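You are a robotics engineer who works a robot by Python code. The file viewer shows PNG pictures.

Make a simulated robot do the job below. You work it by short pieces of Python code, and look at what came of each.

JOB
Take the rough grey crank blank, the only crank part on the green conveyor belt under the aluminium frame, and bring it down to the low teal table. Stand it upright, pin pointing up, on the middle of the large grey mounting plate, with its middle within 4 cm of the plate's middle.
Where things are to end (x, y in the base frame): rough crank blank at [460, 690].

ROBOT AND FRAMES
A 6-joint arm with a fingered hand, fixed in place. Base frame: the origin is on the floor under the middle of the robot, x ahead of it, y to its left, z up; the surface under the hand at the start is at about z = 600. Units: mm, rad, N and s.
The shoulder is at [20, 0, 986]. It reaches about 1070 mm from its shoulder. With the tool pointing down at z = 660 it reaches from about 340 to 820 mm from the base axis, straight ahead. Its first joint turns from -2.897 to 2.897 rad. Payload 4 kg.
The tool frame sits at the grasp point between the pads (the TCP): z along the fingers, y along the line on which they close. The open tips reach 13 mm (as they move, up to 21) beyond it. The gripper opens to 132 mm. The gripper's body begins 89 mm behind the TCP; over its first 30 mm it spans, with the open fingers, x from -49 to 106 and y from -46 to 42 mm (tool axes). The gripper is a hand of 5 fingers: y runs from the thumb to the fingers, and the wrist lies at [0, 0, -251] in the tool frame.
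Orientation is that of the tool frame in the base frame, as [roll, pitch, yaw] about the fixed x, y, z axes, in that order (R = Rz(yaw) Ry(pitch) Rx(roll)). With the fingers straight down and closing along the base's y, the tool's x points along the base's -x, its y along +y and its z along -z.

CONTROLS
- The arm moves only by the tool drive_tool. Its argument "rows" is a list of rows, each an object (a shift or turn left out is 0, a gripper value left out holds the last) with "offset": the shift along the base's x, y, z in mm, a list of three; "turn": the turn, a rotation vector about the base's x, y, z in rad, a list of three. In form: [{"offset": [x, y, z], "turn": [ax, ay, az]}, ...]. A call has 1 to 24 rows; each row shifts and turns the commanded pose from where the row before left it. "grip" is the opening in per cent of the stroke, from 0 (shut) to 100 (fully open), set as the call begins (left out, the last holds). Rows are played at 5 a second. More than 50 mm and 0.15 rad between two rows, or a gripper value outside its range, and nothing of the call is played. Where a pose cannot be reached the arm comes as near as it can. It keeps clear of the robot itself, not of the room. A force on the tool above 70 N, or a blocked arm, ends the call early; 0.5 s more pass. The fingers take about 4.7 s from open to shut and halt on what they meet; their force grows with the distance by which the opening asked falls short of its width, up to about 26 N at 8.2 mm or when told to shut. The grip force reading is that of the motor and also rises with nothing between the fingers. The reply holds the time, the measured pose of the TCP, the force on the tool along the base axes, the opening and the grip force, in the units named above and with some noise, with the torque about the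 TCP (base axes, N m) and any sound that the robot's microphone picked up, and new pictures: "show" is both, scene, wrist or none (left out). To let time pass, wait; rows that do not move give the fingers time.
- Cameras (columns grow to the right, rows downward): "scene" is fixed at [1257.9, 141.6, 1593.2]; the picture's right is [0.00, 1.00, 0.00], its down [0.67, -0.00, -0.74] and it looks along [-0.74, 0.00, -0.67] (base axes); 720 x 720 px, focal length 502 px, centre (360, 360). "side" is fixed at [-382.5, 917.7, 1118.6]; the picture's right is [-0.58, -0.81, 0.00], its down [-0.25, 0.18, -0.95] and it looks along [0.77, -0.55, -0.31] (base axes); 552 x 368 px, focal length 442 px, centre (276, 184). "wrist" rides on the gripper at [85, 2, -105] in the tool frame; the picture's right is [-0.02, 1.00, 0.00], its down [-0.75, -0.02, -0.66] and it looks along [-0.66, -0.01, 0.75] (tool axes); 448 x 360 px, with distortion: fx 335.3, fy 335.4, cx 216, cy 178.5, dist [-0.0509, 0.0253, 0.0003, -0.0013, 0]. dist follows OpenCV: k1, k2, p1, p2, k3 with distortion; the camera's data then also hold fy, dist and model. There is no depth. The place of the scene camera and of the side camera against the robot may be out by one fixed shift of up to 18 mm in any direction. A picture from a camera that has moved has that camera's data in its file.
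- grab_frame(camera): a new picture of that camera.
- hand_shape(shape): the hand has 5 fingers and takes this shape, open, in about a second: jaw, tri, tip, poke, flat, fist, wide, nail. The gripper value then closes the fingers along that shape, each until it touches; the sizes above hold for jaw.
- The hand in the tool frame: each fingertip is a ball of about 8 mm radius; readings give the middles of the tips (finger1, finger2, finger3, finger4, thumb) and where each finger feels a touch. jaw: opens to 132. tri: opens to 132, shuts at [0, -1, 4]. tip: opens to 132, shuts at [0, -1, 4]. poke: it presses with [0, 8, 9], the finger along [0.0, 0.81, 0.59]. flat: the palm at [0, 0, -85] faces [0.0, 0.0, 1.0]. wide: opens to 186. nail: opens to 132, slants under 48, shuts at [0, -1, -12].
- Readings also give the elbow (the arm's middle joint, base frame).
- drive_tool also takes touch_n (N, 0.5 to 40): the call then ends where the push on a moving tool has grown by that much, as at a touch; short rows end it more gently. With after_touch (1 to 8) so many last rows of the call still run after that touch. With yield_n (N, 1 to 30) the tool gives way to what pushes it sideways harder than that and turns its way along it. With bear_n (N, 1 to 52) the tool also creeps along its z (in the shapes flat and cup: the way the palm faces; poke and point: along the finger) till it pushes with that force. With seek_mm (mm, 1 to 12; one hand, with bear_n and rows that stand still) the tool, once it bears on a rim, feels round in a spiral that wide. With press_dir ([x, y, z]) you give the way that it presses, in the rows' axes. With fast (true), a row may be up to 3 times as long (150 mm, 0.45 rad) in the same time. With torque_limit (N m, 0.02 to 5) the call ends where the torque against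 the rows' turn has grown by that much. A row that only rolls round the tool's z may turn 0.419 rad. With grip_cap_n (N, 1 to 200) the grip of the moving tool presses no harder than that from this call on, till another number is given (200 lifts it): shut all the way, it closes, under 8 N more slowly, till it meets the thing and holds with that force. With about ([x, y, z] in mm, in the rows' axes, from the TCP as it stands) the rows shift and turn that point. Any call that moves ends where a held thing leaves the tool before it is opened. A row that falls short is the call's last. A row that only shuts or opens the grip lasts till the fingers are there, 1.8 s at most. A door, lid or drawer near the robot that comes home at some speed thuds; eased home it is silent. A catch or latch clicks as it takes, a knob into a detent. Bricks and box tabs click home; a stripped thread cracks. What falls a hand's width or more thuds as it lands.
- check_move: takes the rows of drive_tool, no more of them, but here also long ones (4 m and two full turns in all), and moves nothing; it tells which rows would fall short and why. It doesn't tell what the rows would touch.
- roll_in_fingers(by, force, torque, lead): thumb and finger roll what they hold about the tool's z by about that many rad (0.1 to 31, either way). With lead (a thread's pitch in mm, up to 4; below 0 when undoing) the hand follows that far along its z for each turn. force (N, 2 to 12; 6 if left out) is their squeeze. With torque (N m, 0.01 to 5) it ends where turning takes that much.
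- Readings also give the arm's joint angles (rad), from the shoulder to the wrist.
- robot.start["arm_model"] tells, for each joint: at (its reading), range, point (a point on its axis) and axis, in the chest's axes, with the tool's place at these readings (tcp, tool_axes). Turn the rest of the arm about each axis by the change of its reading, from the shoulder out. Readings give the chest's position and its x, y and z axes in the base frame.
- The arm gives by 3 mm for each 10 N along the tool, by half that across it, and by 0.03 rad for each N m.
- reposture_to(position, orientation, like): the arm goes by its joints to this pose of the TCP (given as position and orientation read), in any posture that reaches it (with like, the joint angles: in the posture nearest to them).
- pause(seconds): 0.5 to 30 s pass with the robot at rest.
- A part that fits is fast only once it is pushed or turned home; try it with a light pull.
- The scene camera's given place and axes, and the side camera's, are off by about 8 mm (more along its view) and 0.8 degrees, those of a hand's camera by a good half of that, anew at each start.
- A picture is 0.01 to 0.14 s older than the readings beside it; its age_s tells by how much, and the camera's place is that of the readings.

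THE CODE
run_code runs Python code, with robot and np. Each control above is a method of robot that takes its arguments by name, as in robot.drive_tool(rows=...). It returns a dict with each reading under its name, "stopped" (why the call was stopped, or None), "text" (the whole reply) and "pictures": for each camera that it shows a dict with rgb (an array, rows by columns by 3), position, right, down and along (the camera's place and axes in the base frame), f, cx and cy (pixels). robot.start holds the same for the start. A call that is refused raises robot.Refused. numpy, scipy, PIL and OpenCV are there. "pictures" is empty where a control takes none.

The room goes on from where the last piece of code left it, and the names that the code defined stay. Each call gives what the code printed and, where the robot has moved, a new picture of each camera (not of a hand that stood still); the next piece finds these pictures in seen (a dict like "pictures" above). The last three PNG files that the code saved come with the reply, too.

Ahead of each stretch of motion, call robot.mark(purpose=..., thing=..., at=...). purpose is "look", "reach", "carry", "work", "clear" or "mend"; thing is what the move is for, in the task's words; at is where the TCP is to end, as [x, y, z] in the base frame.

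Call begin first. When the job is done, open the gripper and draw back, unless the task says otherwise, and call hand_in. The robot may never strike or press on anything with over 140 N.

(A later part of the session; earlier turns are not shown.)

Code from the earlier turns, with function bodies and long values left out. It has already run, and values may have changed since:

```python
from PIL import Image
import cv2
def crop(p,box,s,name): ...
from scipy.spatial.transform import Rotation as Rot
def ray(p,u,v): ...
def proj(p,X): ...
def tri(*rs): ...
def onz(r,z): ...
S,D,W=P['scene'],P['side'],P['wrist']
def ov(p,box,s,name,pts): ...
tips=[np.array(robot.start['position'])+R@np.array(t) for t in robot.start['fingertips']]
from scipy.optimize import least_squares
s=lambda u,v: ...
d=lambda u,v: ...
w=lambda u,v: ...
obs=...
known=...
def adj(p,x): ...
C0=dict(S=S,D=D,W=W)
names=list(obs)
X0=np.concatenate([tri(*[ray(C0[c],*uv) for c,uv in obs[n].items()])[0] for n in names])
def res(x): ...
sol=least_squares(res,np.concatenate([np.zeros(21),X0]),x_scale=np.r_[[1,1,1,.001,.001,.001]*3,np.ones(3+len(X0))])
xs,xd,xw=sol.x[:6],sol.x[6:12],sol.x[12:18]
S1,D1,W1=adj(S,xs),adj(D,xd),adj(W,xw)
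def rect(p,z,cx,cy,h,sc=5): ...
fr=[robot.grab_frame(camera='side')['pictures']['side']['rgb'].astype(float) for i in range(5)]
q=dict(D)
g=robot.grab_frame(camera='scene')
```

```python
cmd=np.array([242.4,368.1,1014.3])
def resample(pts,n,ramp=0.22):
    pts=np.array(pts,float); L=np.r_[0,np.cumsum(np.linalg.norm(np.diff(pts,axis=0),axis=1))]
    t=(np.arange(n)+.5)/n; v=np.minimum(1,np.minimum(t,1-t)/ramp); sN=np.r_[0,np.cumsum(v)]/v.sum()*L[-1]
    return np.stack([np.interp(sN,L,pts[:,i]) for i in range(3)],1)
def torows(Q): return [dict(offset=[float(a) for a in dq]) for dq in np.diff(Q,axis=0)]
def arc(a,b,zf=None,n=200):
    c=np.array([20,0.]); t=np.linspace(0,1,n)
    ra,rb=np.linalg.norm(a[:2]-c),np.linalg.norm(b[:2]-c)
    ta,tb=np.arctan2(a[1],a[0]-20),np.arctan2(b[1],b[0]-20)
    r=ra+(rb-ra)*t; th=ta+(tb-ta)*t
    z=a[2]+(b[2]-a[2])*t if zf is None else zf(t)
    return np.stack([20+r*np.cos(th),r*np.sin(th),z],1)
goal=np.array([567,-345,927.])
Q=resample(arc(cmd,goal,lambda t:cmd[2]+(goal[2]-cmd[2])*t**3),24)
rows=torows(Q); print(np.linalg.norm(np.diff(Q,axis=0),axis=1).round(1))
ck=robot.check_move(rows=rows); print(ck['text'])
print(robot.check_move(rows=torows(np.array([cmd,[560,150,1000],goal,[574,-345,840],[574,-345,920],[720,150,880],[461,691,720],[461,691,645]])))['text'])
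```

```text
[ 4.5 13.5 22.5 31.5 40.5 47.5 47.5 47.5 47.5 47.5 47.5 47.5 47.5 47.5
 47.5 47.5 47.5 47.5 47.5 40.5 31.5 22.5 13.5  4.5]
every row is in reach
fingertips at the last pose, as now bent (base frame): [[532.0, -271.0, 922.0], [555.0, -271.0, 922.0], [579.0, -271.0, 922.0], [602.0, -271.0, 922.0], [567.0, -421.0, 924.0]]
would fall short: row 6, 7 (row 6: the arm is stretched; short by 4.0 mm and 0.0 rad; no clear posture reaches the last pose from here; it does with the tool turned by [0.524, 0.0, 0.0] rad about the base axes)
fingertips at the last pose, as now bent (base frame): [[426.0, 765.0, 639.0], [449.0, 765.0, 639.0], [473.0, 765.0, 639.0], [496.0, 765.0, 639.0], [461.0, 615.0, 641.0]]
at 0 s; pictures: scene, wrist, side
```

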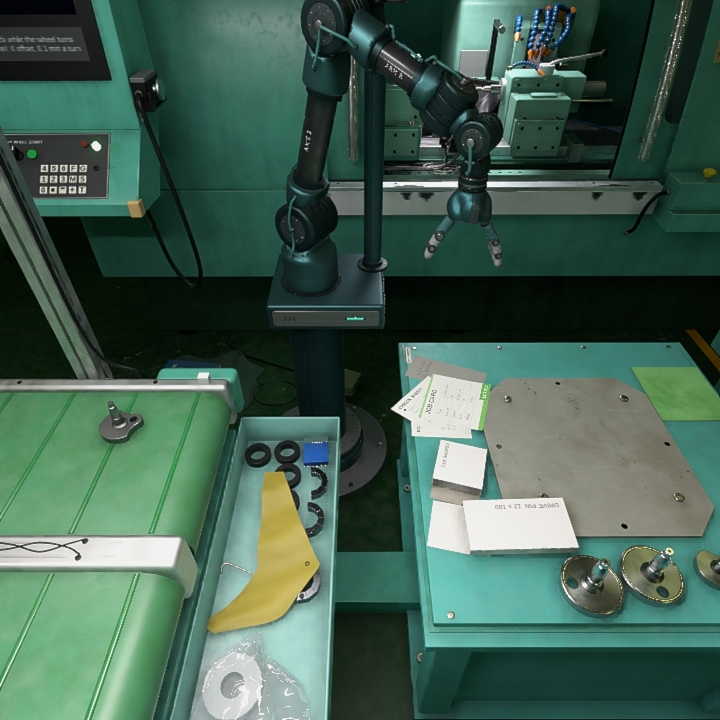

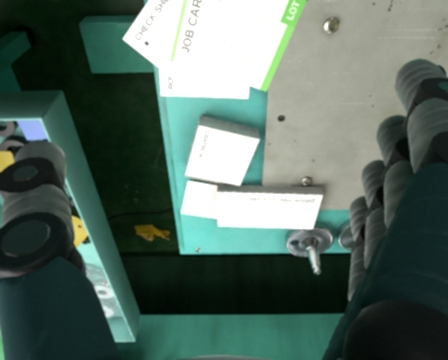

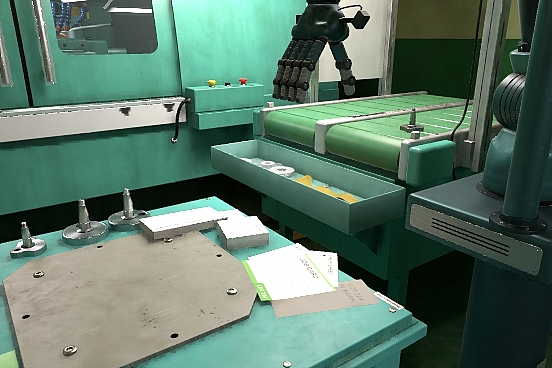

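```python
tl=0.10
tr=torows(np.array([cmd,[560,150,1000],goal,[574,-345,840],[574,-345,920],[720,150,880],[460,690,720],[460,690,640]])); tr[0]['turn']=[tl,0,0]
ck=robot.check_move(rows=tr); print(ck['text'])
assert 'every row is in reach' in ck['text']
goal=np.array([568,-345,927.])
Q=resample(arc(cmd,goal,lambda t:cmd[2]+(goal[2]-cmd[2])*t**3),24)
rows=torows(Q); L=np.linalg.norm(np.diff(Q,axis=0),axis=1)
for r_,l in zip(rows,L): r_['turn']=[float(tl*l/L.sum()),0,0]
robot.mark(purpose='reach',thing='rough crank blank',at=[574,-345,840])
r=robot.drive_tool(rows=rows,grip=42); print(r['text']); cmd=goal.copy()
```

```text
every row is in reach
fingertips at the last pose, as now bent (base frame): [[425.0, 764.0, 642.0], [448.0, 764.0, 642.0], [472.0, 764.0, 642.0], [495.0, 764.0, 642.0], [460.0, 615.0, 629.0]]
clock: 5.2
position: [568.3, -344.2, 926.7]
orientation: [3.042, -0.002, -3.139]
contact_force: [0.2, -0.1, -0.6]
wrist_torque: [-0.01, -0.03, -0.01]
width: 54.3
finger_force: 0.0
shape: jaw
fingertips: [[35.4, 35.1, 5.3], [11.3, 35.1, 4.8], [-12.1, 35.0, 4.9], [-35.2, 35.2, 5.4], [0.2, -37.9, 2.6]]
joint angles: [0.616, 0.71, 0.0, 1.337, -0.192, 1.147, -2.016]
elbow: [284.8, -187.4, 1306.8]
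joints allow a turn about the tool's z of: [4.887, -0.873]
chest position: [0.6, 0.2, 986.4]
chest axes: [[1.0, 0.0, 0.0], [0.0, 1.0, 0.0], [0.0, 0.0, 1.0]]
at 5 s; pictures: scene, wrist, side
```

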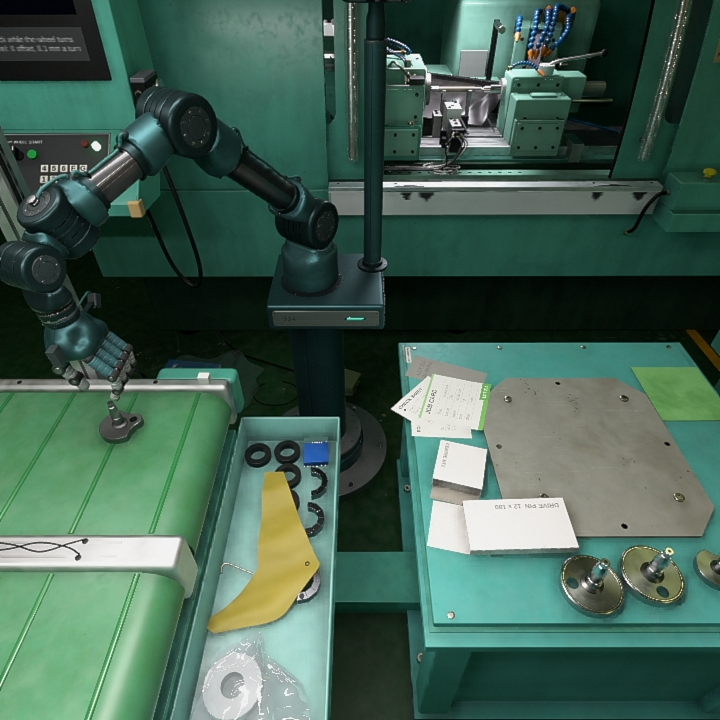

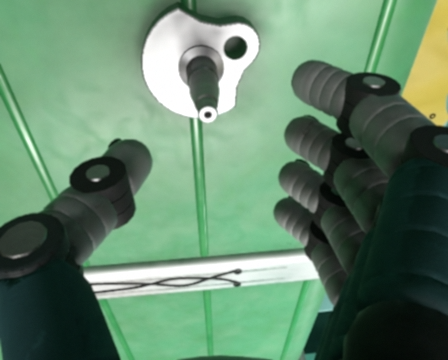

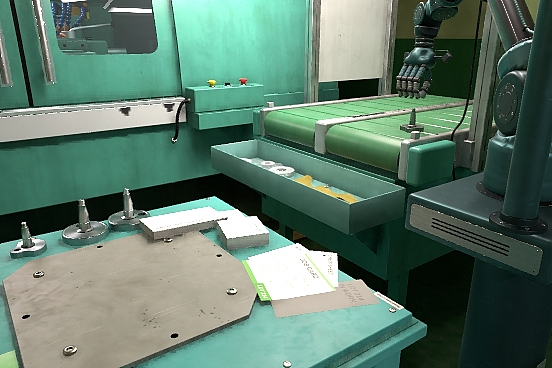

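```python
W2=seen['wrist']; S2=adj(seen['scene'],xs); D2=adj(seen['side'],xd)
def tipsof(r):
    R=Rot.from_euler('xyz',r['orientation']).as_matrix()
    return [np.array(r['position'])+R@np.array(t) for t in r['fingertips']]
t2=tipsof(r)
for Wc in (W2,adj(W2,xw)):
    print('top',tri(ray(Wc,207.7,114.5),ray(S1,110,402.8)),onz(ray(Wc,207.7,114.5),879))
    print('hole',tri(ray(Wc,235.3,47.5),ray(S1,133.5,419.3)))
    print('base',onz(ray(Wc,201.5,66),819))
ov(W2,(90,0,370,260),4,'a.png',t2)
ov(S2,(30,300,170,460),6,'b.png',t2)
ov(D2,(380,40,450,150),9,'c.png',t2)
```

```text
top (array([ 573.5, -345.3,  878.8]), [0.1, 0.1]) [ 573.4 -345.3  879. ]
hole (array([ 561.5, -322.3,  817.7]), [0.0, 0.0])
base [ 571.9 -344.6  819. ]
top (array([ 574. , -345.7,  879.1]), [0.5, 0.5]) [ 574.4 -346.2  879. ]
hole (array([ 561.3, -322.6,  817.5]), [0.1, 0.1])
base [ 572.1 -345.6  819. ]
at 5 s; pictures: a.png, b.png, c.png
```

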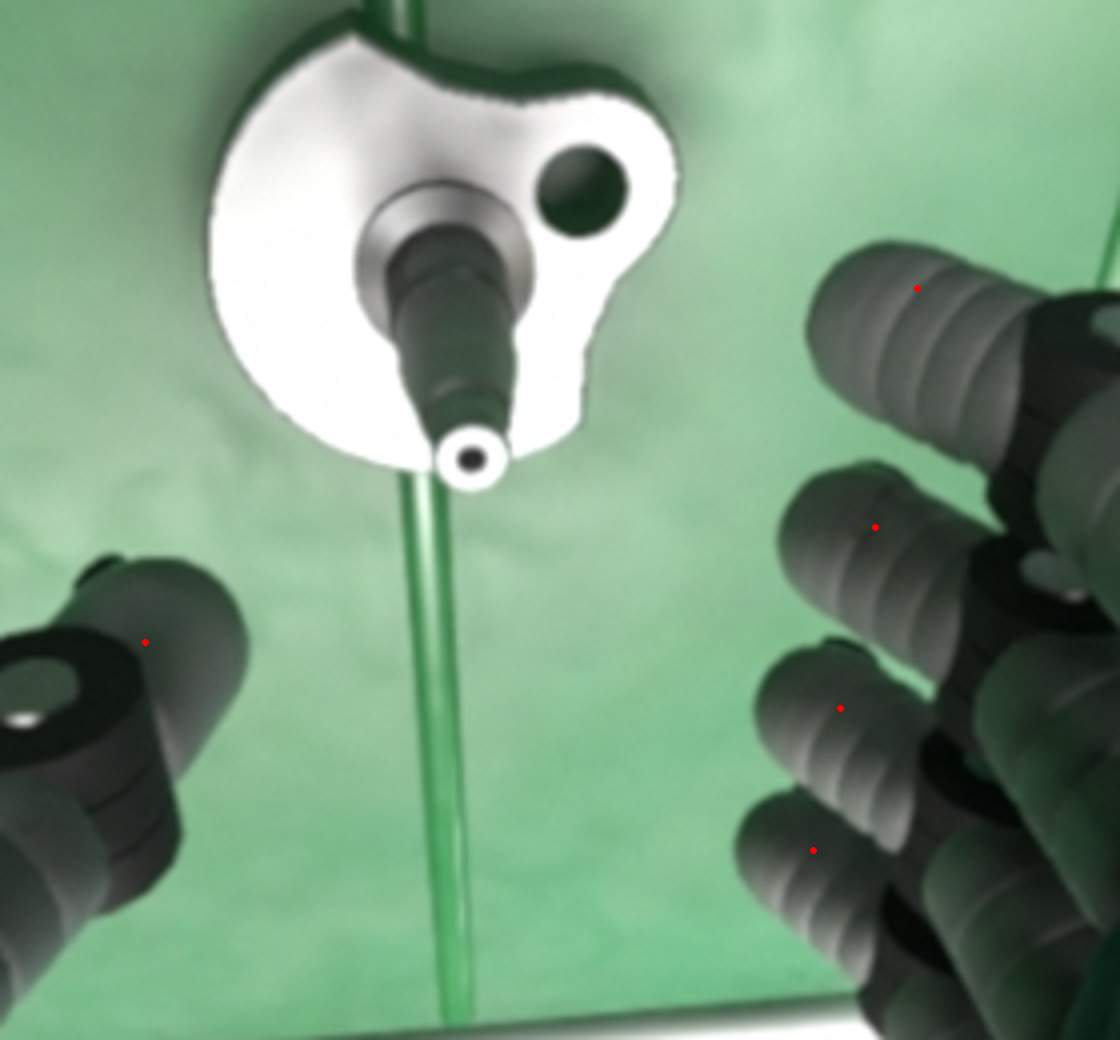

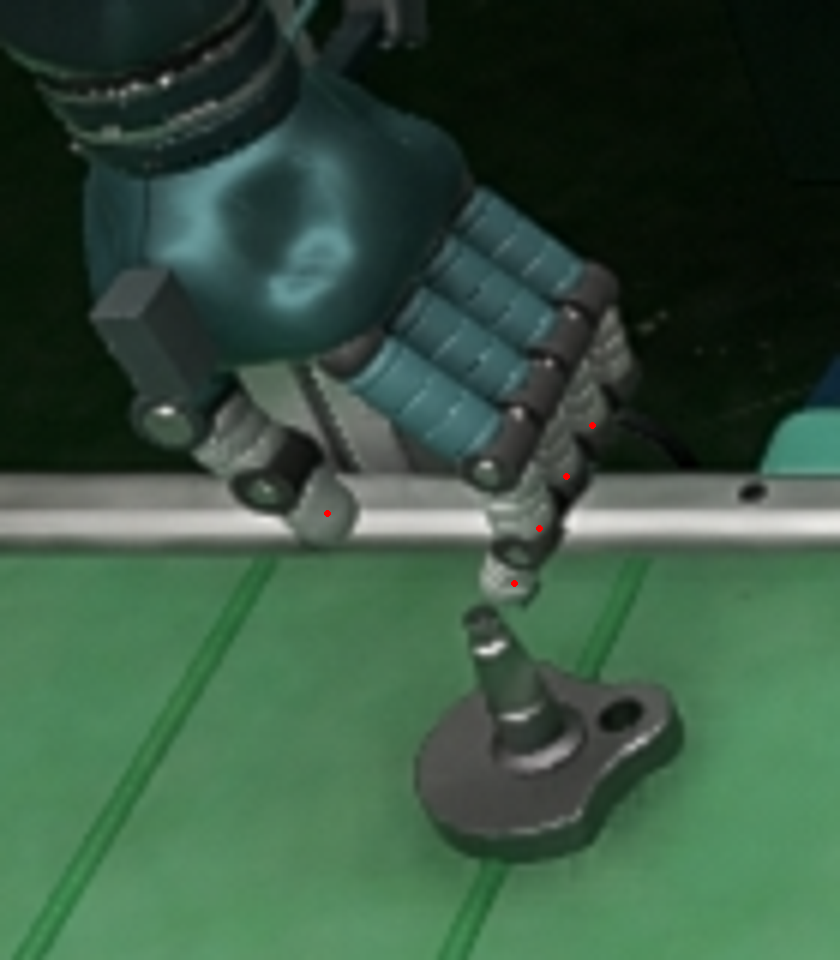

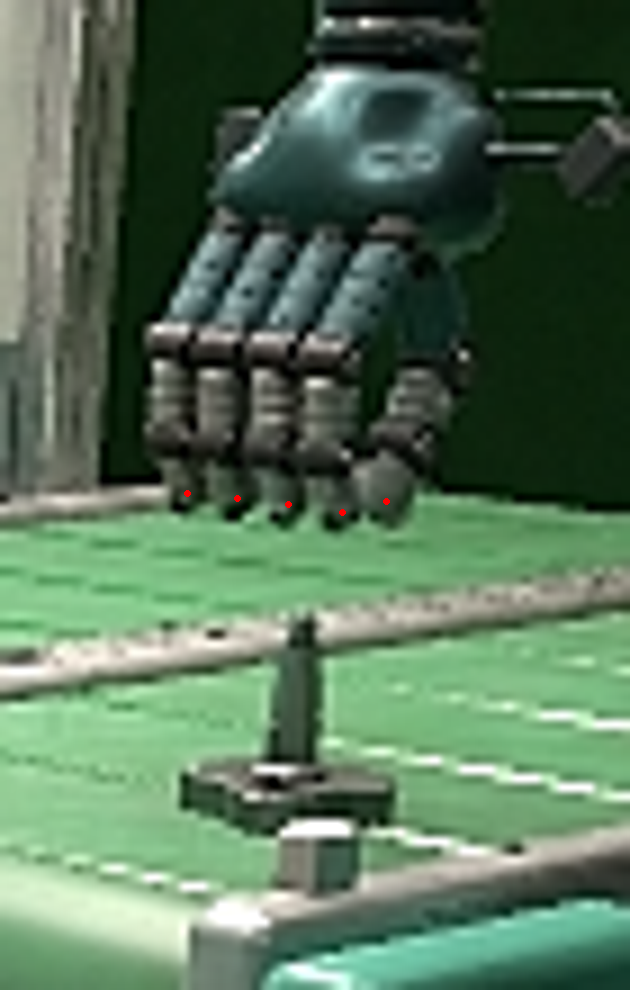

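```python
goal=np.array([572.8,-347.5,839.5])
robot.mark(purpose='reach',thing='rough crank blank',at=goal.tolist())
t=np.linspace(0,1,50); e=1-(1-t)**3
pts=np.stack([cmd[0]+(goal[0]-cmd[0])*e,cmd[1]+(goal[1]-cmd[1])*e,cmd[2]+(goal[2]-cmd[2])*t],1)
r=robot.drive_tool(rows=torows(resample(pts,7,0.4)),grip=28,show='wrist'); print(r['text']); cmd=goal.copy()
crop(r['pictures']['wrist'],(0,0,448,360),2,'a.png')
if r['stopped'] is None and np.linalg.norm(r['contact_force'])<3:
    r=robot.drive_tool(rows=[{},{},{}],grip=0); print(r['text'])
```

```text
clock: 6.8
position: [572.9, -347.5, 836.8]
orientation: [3.042, -0.003, -3.141]
contact_force: [0.2, 0.3, -0.1]
wrist_torque: [-0.01, -0.01, -0.02]
width: 36.4
finger_force: 0.0
shape: jaw
fingertips: [[35.5, 26.5, 4.9], [12.5, 26.3, 6.0], [-12.6, 25.9, 5.0], [-34.8, 25.8, 5.1], [-0.5, -26.8, 2.6]]
joint angles: [0.611, 0.812, 0.0, 1.403, -0.141, 0.983, -2.066]
elbow: [312.6, -204.3, 1273.3]
joints allow a turn about the tool's z of: [5.061, -0.873]
chest position: [0.6, 0.2, 986.4]
chest axes: [[1.0, 0.0, 0.0], [0.0, 1.0, 0.0], [0.0, 0.0, 1.0]]
clock: 9.3
position: [572.3, -348.9, 838.7]
orientation: [3.044, -0.002, -3.139]
contact_force: [1.3, 0.3, 0.0]
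mean force: [0.02, -0.01, 0.14]
wrist_torque: [-0.01, 0.01, 0.01]
width: 0.0
finger_force: 10.2
shape: jaw
fingertips: [[34.9, -2.8, 2.0], [12.0, 3.2, 4.9], [-11.8, 2.4, 4.6], [-35.4, -3.1, 1.4], [0.3, -4.0, -0.6]]
joint angles: [0.611, 0.81, 0.0, 1.403, -0.141, 0.981, -2.066]
elbow: [312.3, -204.4, 1270.7]
joints allow a turn about the tool's z of: [5.061, -0.873]
chest position: [0.6, 0.2, 986.4]
chest axes: [[1.0, 0.0, 0.0], [0.0, 1.0, 0.0], [0.0, 0.0, 1.0]]
at 9 s; pictures: scene, wrist, side, a.png
```

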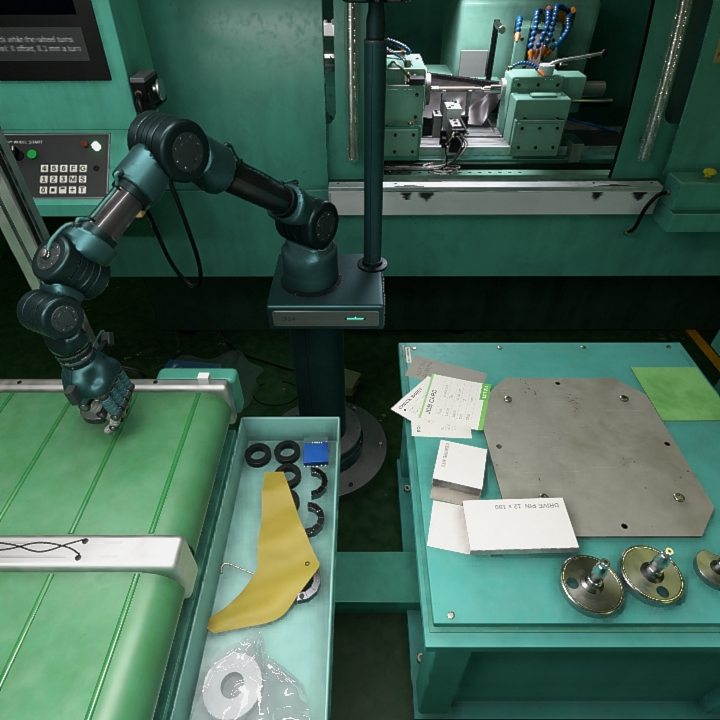

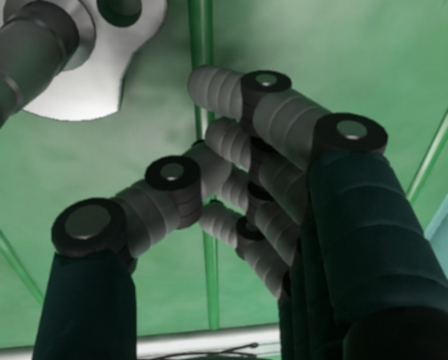

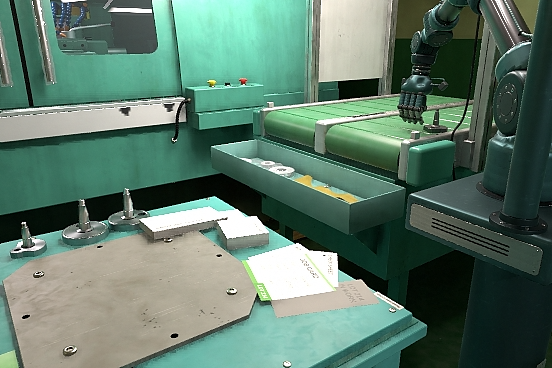

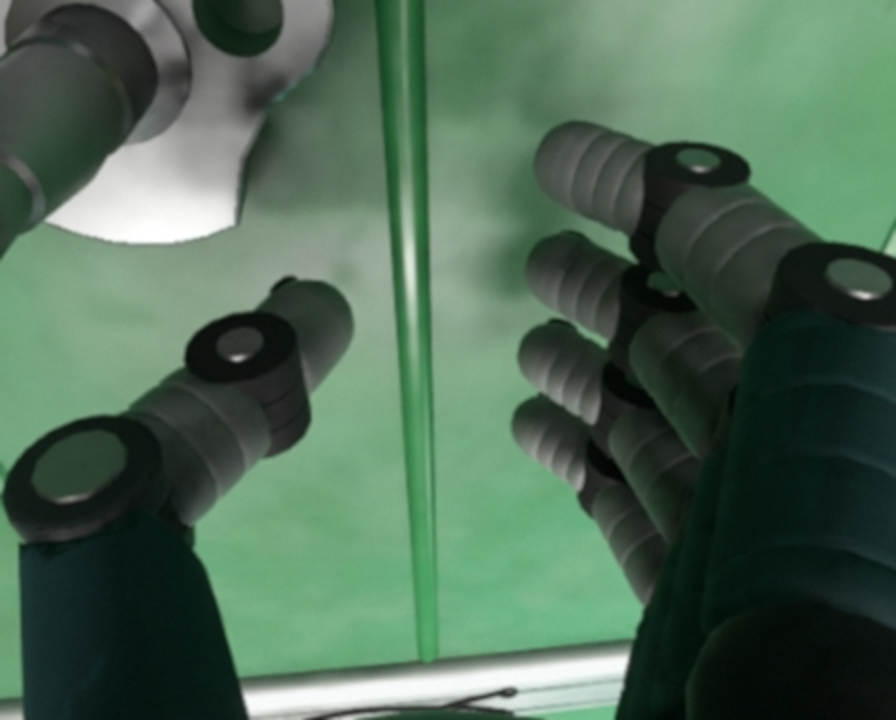

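```python
W3=robot.grab_frame(camera='wrist')['pictures']['wrist']
D3=adj(robot.grab_frame(camera='side')['pictures']['side'],xd)
S3=adj(robot.grab_frame(camera='scene')['pictures']['scene'],xs)
print(W3['position'])
crop(W3,(0,0,224,180),5,'a.png')
crop(D3,(380,0,520,170),7,'b.png')
crop(S3,(0,220,180,460),5,'c.png')
```

```text
[ 487.8 -357.4  944.5]
at 9 s; pictures: a.png, b.png, c.png
```

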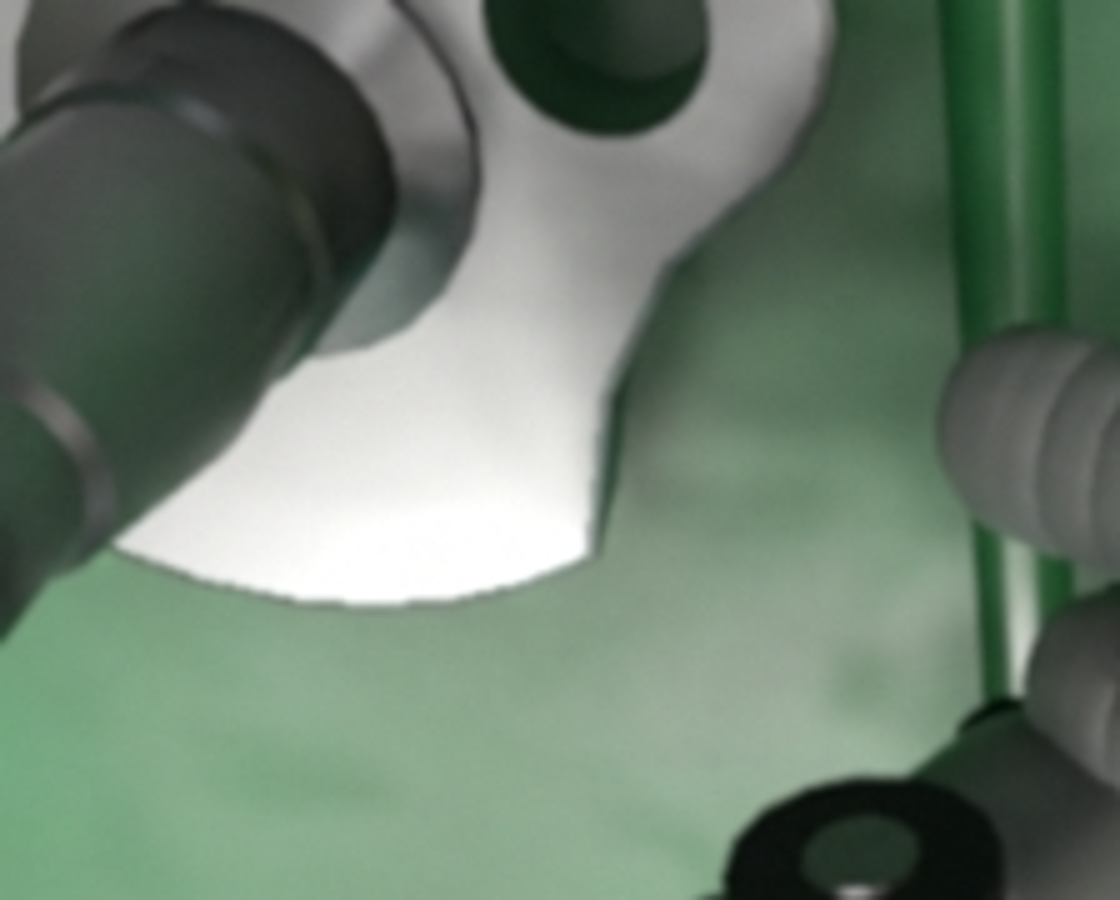

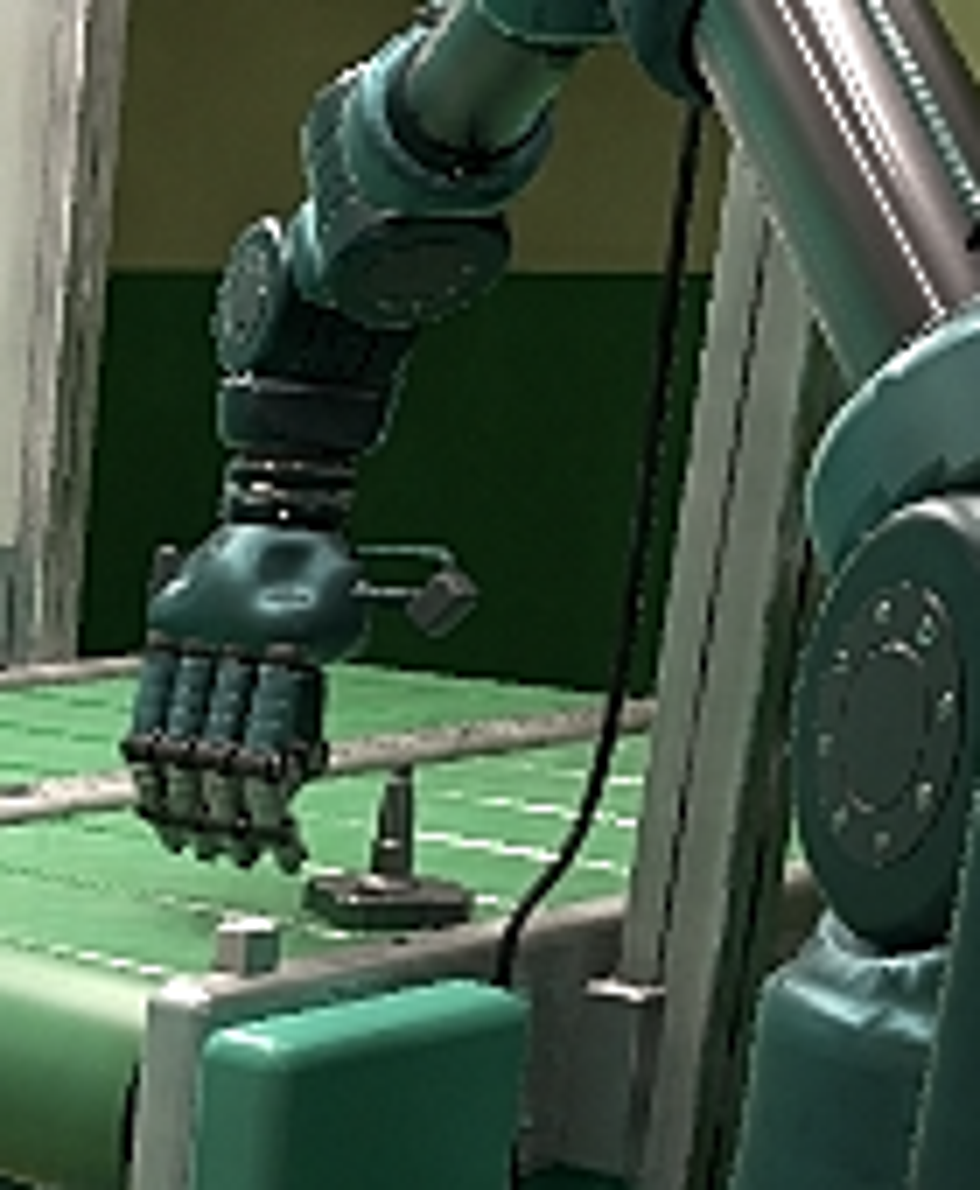

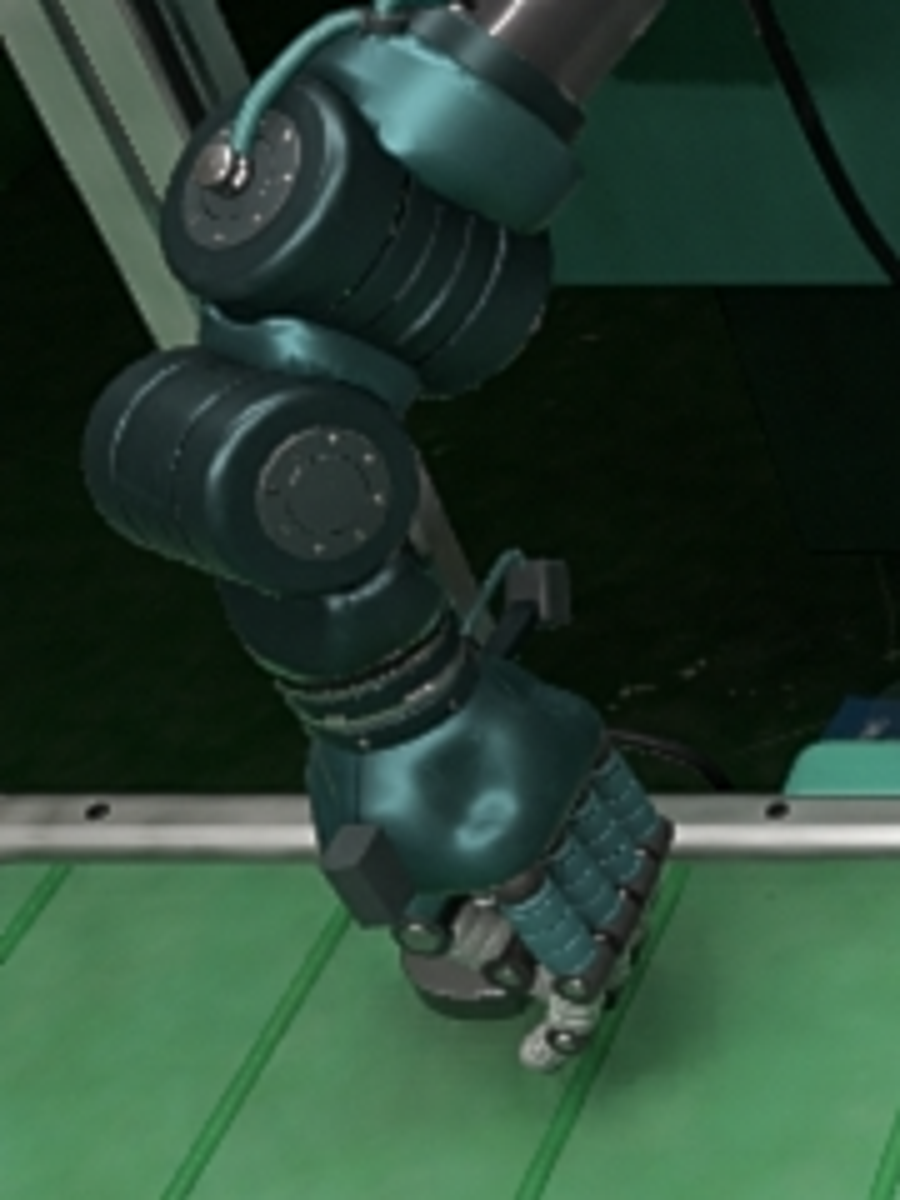

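```python
def circ(pts):
    pts=np.array(pts)[:,:2]; A=np.c_[2*pts,np.ones(len(pts))]; c=np.linalg.lstsq(A,(pts**2).sum(1),rcond=None)[0]
    return c[:2].round(1),round(float(np.sqrt(c[2]+c[0]**2+c[1]**2)),1)
print('collar',circ([onz(ray(W3,u/5,v/5),818.5) for u,v in [(30,0),(17,70),(395,0),(450,70),(478,170),(445,292),(395,337),(320,357)]]))
print('corner now',onz(ray(W3,592/5,552/5),818),'before',onz(ray(W2,90+580/4,422/4),818))
print('hole',circ([onz(ray(W3,u/5,v/5),818) for u,v in [(483,5),(520,90),(610,138),(690,100),(711,20)]]))
print('collar before',circ([onz(ray(W2,90+u/4,v/4),818.5) for u,v in [(357,260),(380,205),(445,180),(510,212),(535,270),(520,320),(380,330)]]))
print('tri',tri(ray(W3,248/5,135/5),ray(D3,380+391/7,882/7)))
for X in [(533,-392,879),(533,-392,818)]: print((proj(D3,X)-[380,0])*7)
# post: scene edges vs side edges at z=1000
def edge(p,a,b):
    o,d1=ray(p,*a);_,d2=ray(p,*b); n=np.cross(d1,d2); return n/np.linalg.norm(n),o
def isect(e1,e2,z):
    A=np.array([e1[0][:2],e2[0][:2]]); b=[e[0]@e[1]-e[0][2]*z for e in(e1,e2)]; return np.linalg.solve(A,b).round()
crop(S,(0,120,160,400),4,'a.png'); crop(D,(450,0,530,180),6,'b.png')
print(onz(ray(S1,100,391),818),onz(ray(S1,100,379),818))
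```

```text
collar (array([ 523.1, -403.7]), 15.1)
corner now [ 556.6 -387.2  818. ] before [ 603.  -321.9  818. ]
hole (array([ 516.3, -378.6]), 7.5)
collar before (array([ 573.6, -344.7]), 14.9)
tri (array([ 520.8, -403.9,  820.3]), [1.1, 1.1])
[365.626524   761.27755296]
[351.97604618 885.16771057]
[ 480.4 -421.8  818. ] [ 442.9 -436.2  818. ]
at 9 s; pictures: a.png, b.png
```

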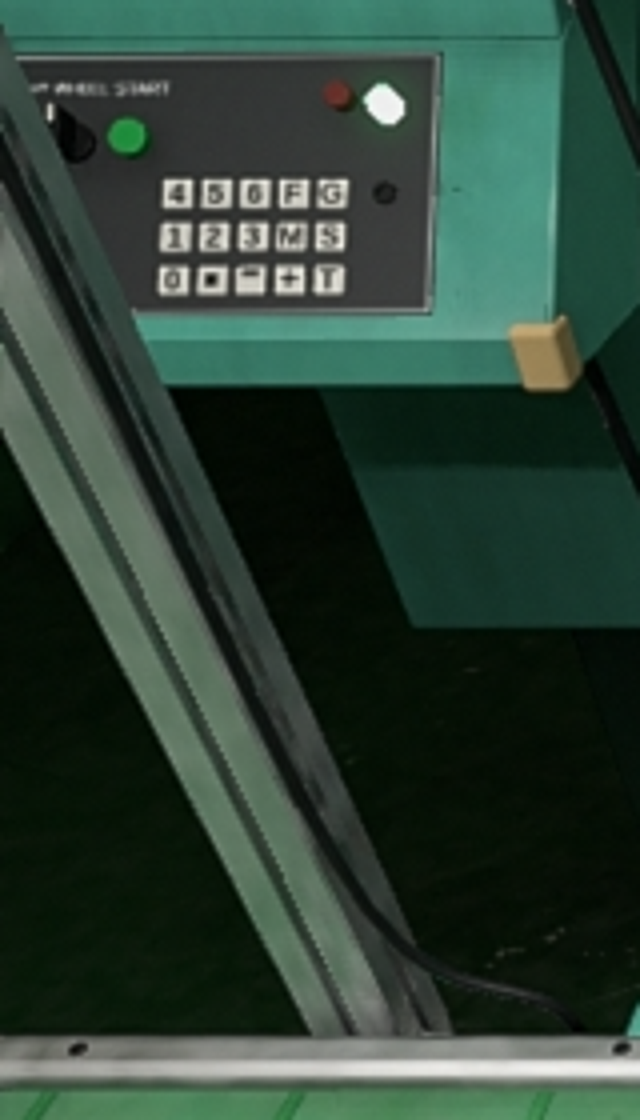

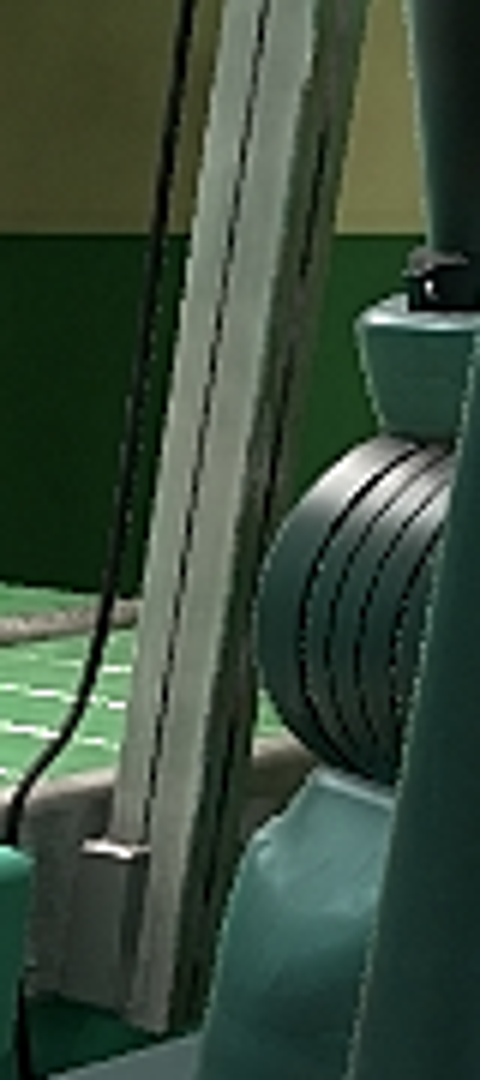

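```python
sd=lambda u,v:(450+u/6,v/6); sc=lambda u,v:(u/4,120+v/4)
for z in (900,1150):
    print('(-x,+y)',isect(edge(S1,sc(0,30),sc(455,1035)),edge(D1,sd(320,0),sd(168,1030)),z),
      '(+x,+y)',isect(edge(S1,sc(0,190),sc(392,1035)),edge(D1,sd(222,0),sd(112,835)),z),
      'cable',isect(edge(S1,sc(0,155),sc(300,800)),edge(D1,sd(188,0),sd(112,590)),z))
am=robot.start['arm_model']; at=np.array(am['at']); PT=np.array(am['point'])+[0,0,986]; AX=np.array(am['axis']); T0=np.array(am['tcp'])+[0,0,986]; R0=np.array(am['tool_axes']).T
def fk(q):
    pts=np.vstack([PT,T0]).astype(float); ax=AX.copy(); Rt=R0.copy()
    for i in range(7):
        if i==2: continue
        Rm=Rot.from_rotvec(ax[i]/np.linalg.norm(ax[i])*(q[i]-at[i])).as_matrix()
        pts[i+1:]=(pts[i+1:]-pts[i])@Rm.T+pts[i]; ax[i+1:]=ax[i+1:]@Rm.T; Rt=Rm@Rt
    return pts,ax,Rt
def ik(p,Rt,q0):
    def f(q):
        pts,ax,Rr=fk(q); return np.r_[pts[-1]-p,300*Rot.from_matrix(Rr@Rt.T).as_rotvec(),q[2]]
    s_=least_squares(f,q0); return s_.x,s_.cost
qn=np.array(r['joint angles']); pts,ax,_=fk(qn); print(pts.round(),ax.round(2))
ov(S3,(0,100,340,460),3,'a.png',list(pts)+[pts[4]+60*ax[4],pts[4]-60*ax[4],pts[5]+60*ax[5],pts[5]-60*ax[5]])
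ov(D3,(380,0,520,170),6,'b.png',list(pts)+[pts[4]+60*ax[4],pts[4]-60*ax[4],pts[5]+60*ax[5],pts[5]-60*ax[5]])
```

```text
(-x,+y) [ 373. -453.] (+x,+y) [ 423. -454.] cable [ 432. -438.]
(-x,+y) [ 373. -453.] (+x,+y) [ 423. -451.] cable [ 433. -436.]
[[  20.    0.  810.]
 [  20.    0.  986.]
 [ 101.  -57. 1080.]
 [ 313. -205. 1270.]
 [ 512. -344. 1139.]
 [ 573. -373. 1089.]
 [ 573. -366. 1019.]
 [ 573. -349.  839.]] [[ 0.    0.   -1.  ]
 [ 0.57  0.82  0.  ]
 [ 0.    0.    0.  ]
 [ 0.57  0.82  0.  ]
 [-0.49  0.34 -0.8 ]
 [ 0.48  0.88  0.08]
 [-0.    0.1  -1.  ]]
at 9 s; pictures: a.png, b.png
```

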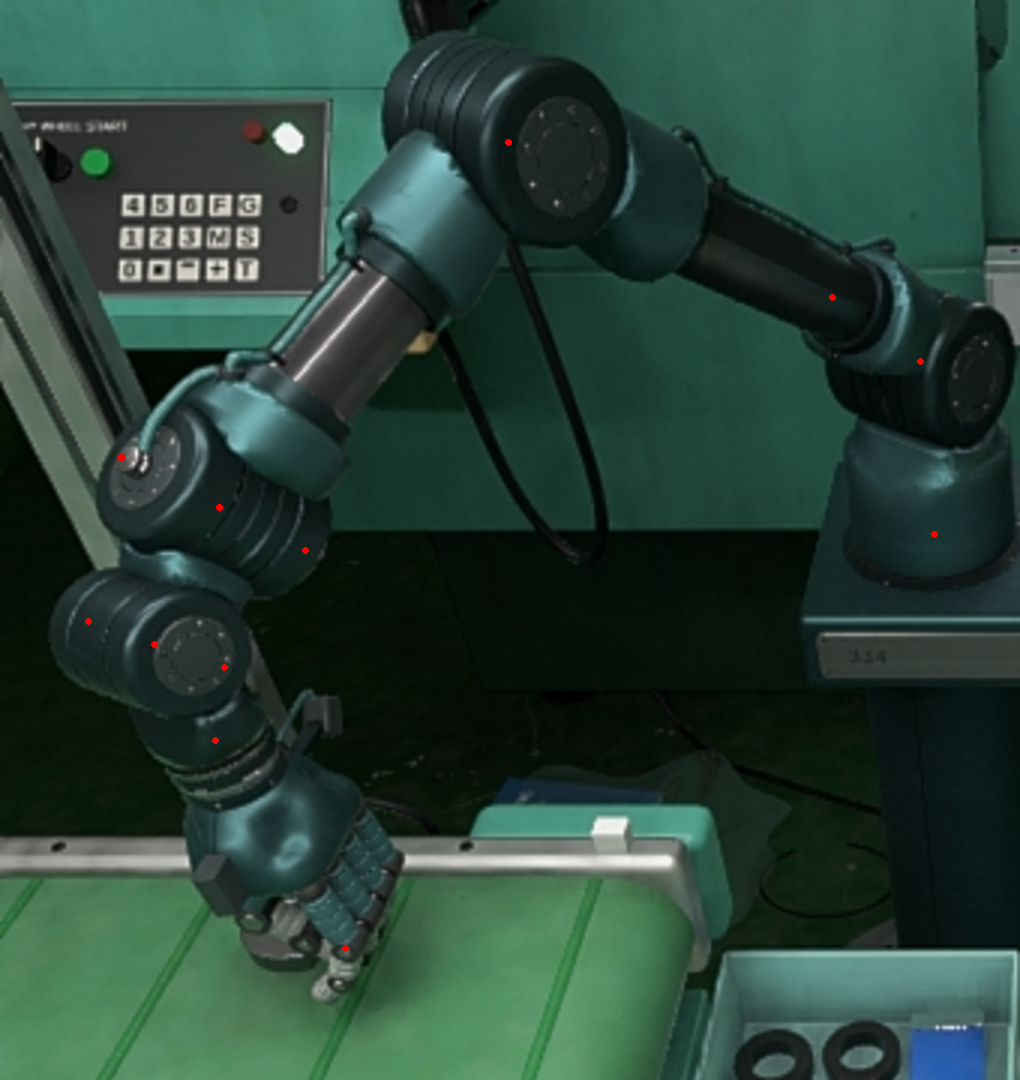

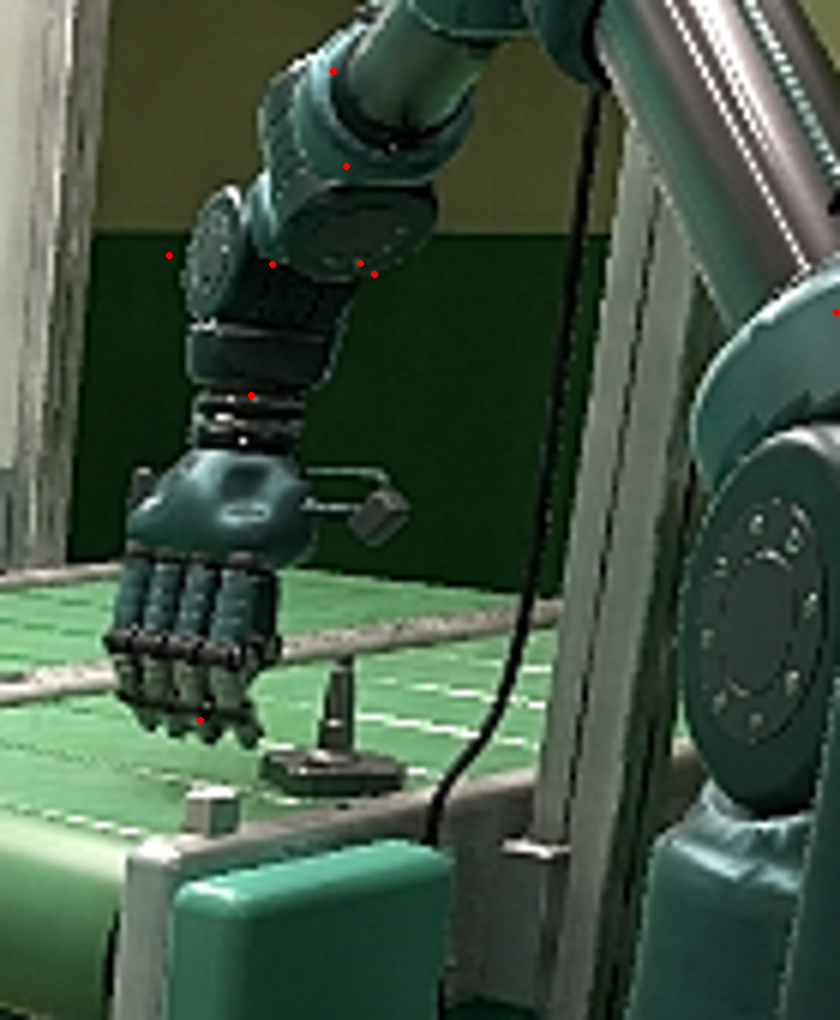

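```python
from scipy.spatial.transform import Slerp
Rdown=np.diag([-1.,1,-1])
Rc=Rot.from_rotvec([tl,0,0])*Rot.from_matrix(Rdown)
def dpost(p):
    dx=max(373-p[0],0,p[0]-423); dy=max(-503-p[1],0,p[1]+452); return np.hypot(dx,dy),np.hypot(p[0]-432,p[1]+437)-5
def cyl(c,a,h,rad):
    a=a/np.linalg.norm(a); u=np.cross(a,[.3,.2,.9]);u/=np.linalg.norm(u);v=np.cross(a,u)
    return [c+a*k+rad*(np.cos(t)*u+np.sin(t)*v) for k in np.linspace(-h,h,7) for t in np.linspace(0,6.283,24)]
def clear(p,Rt,q0):
    q,c=ik(p,Rt,q0); pts,ax,_=fk(q); fa=pts[4]-pts[3]
    parts=dict(fore=cyl((pts[3]+pts[4])/2,fa,np.linalg.norm(fa)/2,52),j4=cyl(pts[4],ax[4],62,48),j5=cyl(pts[5],ax[5],50,42),
      hand=[p+Rt@np.array([x,y,z]) for x in(-51,0,51) for y in(-48,0,65) for z in(0,-70,-138)]+[p+Rt@np.array([x,-72,-45]) for x in(-12,12)],
      cam=[p+Rt@np.array([x,y,-110]) for x in(70,110) for y in(-22,22)])
    return q,{k:np.min([dpost(x) for x in v],0).round().tolist() for k,v in parts.items()}
Rg=Rot.from_rotvec([-0.12,0,0])*Rot.from_rotvec([0,0,-1.05])*Rot.from_matrix(Rdown)
def bez(c,n=200):
    from math import comb
    t=np.linspace(0,1,n)[:,None]; m=len(c)-1
    return sum(comb(m,i)*t**i*(1-t)**(m-i)*np.array(c[i],float) for i in range(m+1))
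goal=np.array([524,-398,910.])
Q=resample(bez([cmd,cmd+[2,2,70],goal+[25,28,15],goal]),13,0.25)
tt=(np.arange(13)+.5)/13; v=np.minimum(1,np.minimum(tt/0.4,(1-tt)/0.25)); fr_=np.r_[0,np.cumsum(v)]/v.sum(); fr_[-1]=1
Rs=Slerp([0,1],Rot.concatenate([Rc,Rg]))(fr_)
def mkrows(Q,Rs): return [dict(offset=(Q[i+1]-Q[i]).tolist(),turn=(Rs[i+1]*Rs[i].inv()).as_rotvec().tolist()) for i in range(len(Q)-1)]
rows=mkrows(Q,Rs); q=qn
for p_,R_ in zip(Q,Rs):
    q,c=clear(p_,R_.as_matrix(),q)
    tp=[p_+R_.apply(t) for t in([35,0,5],[35,35,5],[-35,0,5],[0,-38,3],[0,-10,3])]
    dp=min(np.linalg.norm(t-[523,-404,min(t[2],879)]) for t in tp)
    print(p_.round(),c,round(dp))
print(clear(np.array([523,-404,839.]),Rg.as_matrix(),q))
print(max(np.linalg.norm(x['turn']) for x in rows)); print(robot.check_move(rows=rows)['text'])
```

```text
[ 573. -348.  840.] {'fore': [88.0, 65.0], 'j4': [91.0, 68.0], 'j5': [105.0, 85.0], 'hand': [108.0, 89.0], 'cam': [82.0, 59.0]} 53
[ 573. -347.  841.] {'fore': [88.0, 66.0], 'j4': [91.0, 69.0], 'j5': [105.0, 85.0], 'hand': [107.0, 89.0], 'cam': [83.0, 61.0]} 53
[ 573. -347.  847.] {'fore': [89.0, 67.0], 'j4': [92.0, 70.0], 'j5': [105.0, 85.0], 'hand': [107.0, 88.0], 'cam': [87.0, 64.0]} 52
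[ 573. -348.  857.] {'fore': [91.0, 68.0], 'j4': [94.0, 72.0], 'j5': [105.0, 85.0], 'hand': [106.0, 86.0], 'cam': [93.0, 71.0]} 50
[ 572. -349.  870.] {'fore': [93.0, 70.0], 'j4': [96.0, 74.0], 'j5': [105.0, 84.0], 'hand': [104.0, 84.0], 'cam': [101.0, 79.0]} 46
[ 569. -351.  882.] {'fore': [95.0, 73.0], 'j4': [99.0, 77.0], 'j5': [105.0, 83.0], 'hand': [103.0, 82.0], 'cam': [112.0, 90.0]} 40
[ 566. -354.  894.] {'fore': [98.0, 75.0], 'j4': [101.0, 79.0], 'j5': [104.0, 82.0], 'hand': [102.0, 81.0], 'cam': [123.0, 101.0]} 34
[ 560. -360.  904.] {'fore': [99.0, 77.0], 'j4': [102.0, 80.0], 'j5': [102.0, 79.0], 'hand': [97.0, 78.0], 'cam': [126.0, 104.0]} 31
[ 553. -367.  912.] {'fore': [99.0, 77.0], 'j4': [101.0, 78.0], 'j5': [98.0, 75.0], 'hand': [84.0, 65.0], 'cam': [127.0, 105.0]} 32
[ 544. -376.  915.] {'fore': [98.0, 76.0], 'j4': [98.0, 76.0], 'j5': [92.0, 70.0], 'hand': [71.0, 51.0], 'cam': [127.0, 105.0]} 34
[ 536. -385.  915.] {'fore': [96.0, 74.0], 'j4': [95.0, 73.0], 'j5': [86.0, 63.0], 'hand': [59.0, 39.0], 'cam': [126.0, 104.0]} 36
[ 529. -392.  913.] {'fore': [95.0, 73.0], 'j4': [93.0, 71.0], 'j5': [81.0, 59.0], 'hand': [52.0, 31.0], 'cam': [126.0, 104.0]} 32
[ 525. -397.  911.] {'fore': [94.0, 72.0], 'j4': [92.0, 70.0], 'j5': [78.0, 56.0], 'hand': [48.0, 27.0], 'cam': [126.0, 104.0]} 30
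[ 524. -398.  910.] {'fore': [94.0, 72.0], 'j4': [92.0, 70.0], 'j5': [77.0, 55.0], 'hand': [47.0, 25.0], 'cam': [126.0, 103.0]} 30
(array([ 6.21176131e-01,  7.33596157e-01,  4.78762820e-25,  1.56910071e+00,
        1.35142426e-01,  7.64296823e-01, -1.23925402e+00]), {'fore': [84.0, 62.0], 'j4': [85.0, 63.0], 'j5': [72.0, 50.0], 'hand': [42.0, 21.0], 'cam': [120.0, 98.0]})
0.12182846775036951
every row is in reach
fingertips at the last pose, as now bent (base frame): [[504.0, -370.0, 904.0], [521.0, -387.0, 903.0], [532.0, -408.0, 906.0], [539.0, -430.0, 911.0], [520.0, -400.0, 910.0]]
at 9 s; pictures: scene, wrist, side
```

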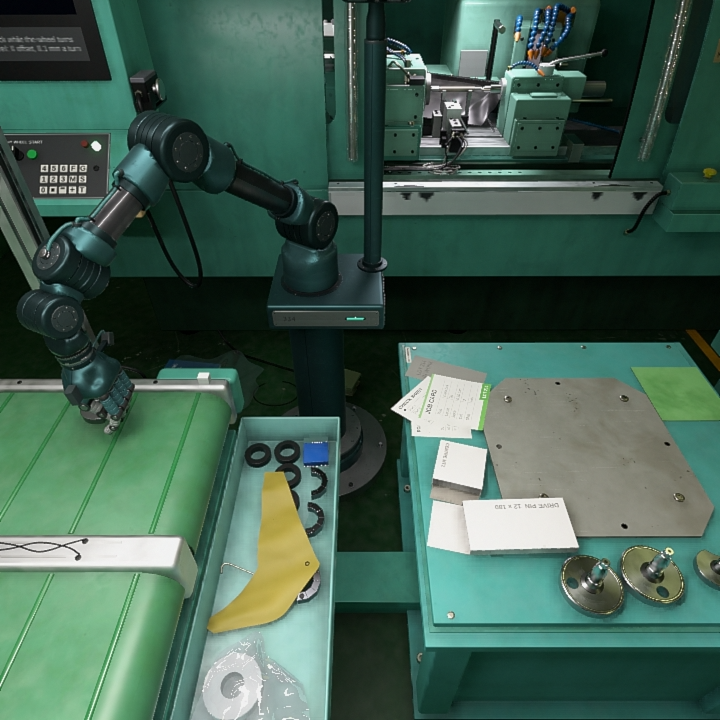

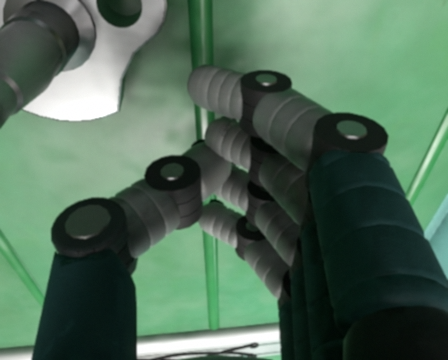

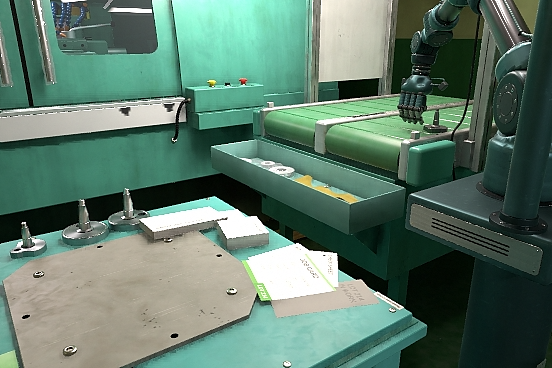

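```python
robot.mark(purpose='mend',thing='rough crank blank',at=goal.tolist())
r=robot.drive_tool(rows=rows,grip=36,show='both'); print(r['text']); cmd=goal.copy(); Rc=Rg
W4=robot.grab_frame(camera='wrist')['pictures']['wrist']
ov(W4,(80,0,360,260),4,'a.png',tipsof(r)+[(523,-404,879),(523,-404,818.5)])
```

```text
clock: 12.4
position: [524.4, -398.4, 908.6]
orientation: [-3.088, 0.107, 2.092]
contact_force: [0.1, 0.3, -0.3]
wrist_torque: [0.0, 0.0, -0.01]
width: 47.6
finger_force: 0.0
shape: jaw
fingertips: [[34.9, 31.9, 4.8], [11.9, 32.2, 5.5], [-12.3, 32.3, 5.9], [-35.0, 31.6, 5.0], [-0.8, -33.7, 2.9]]
joint angles: [0.611, 0.644, 0.0, 1.522, 0.152, 0.897, -1.251]
elbow: [271.8, -174.0, 1325.8]
joints allow a turn about the tool's z of: [4.189, -1.745]
chest position: [0.6, 0.2, 986.4]
chest axes: [[1.0, 0.0, 0.0], [0.0, 1.0, 0.0], [0.0, 0.0, 1.0]]
at 12 s; pictures: scene, wrist, side, a.png
```

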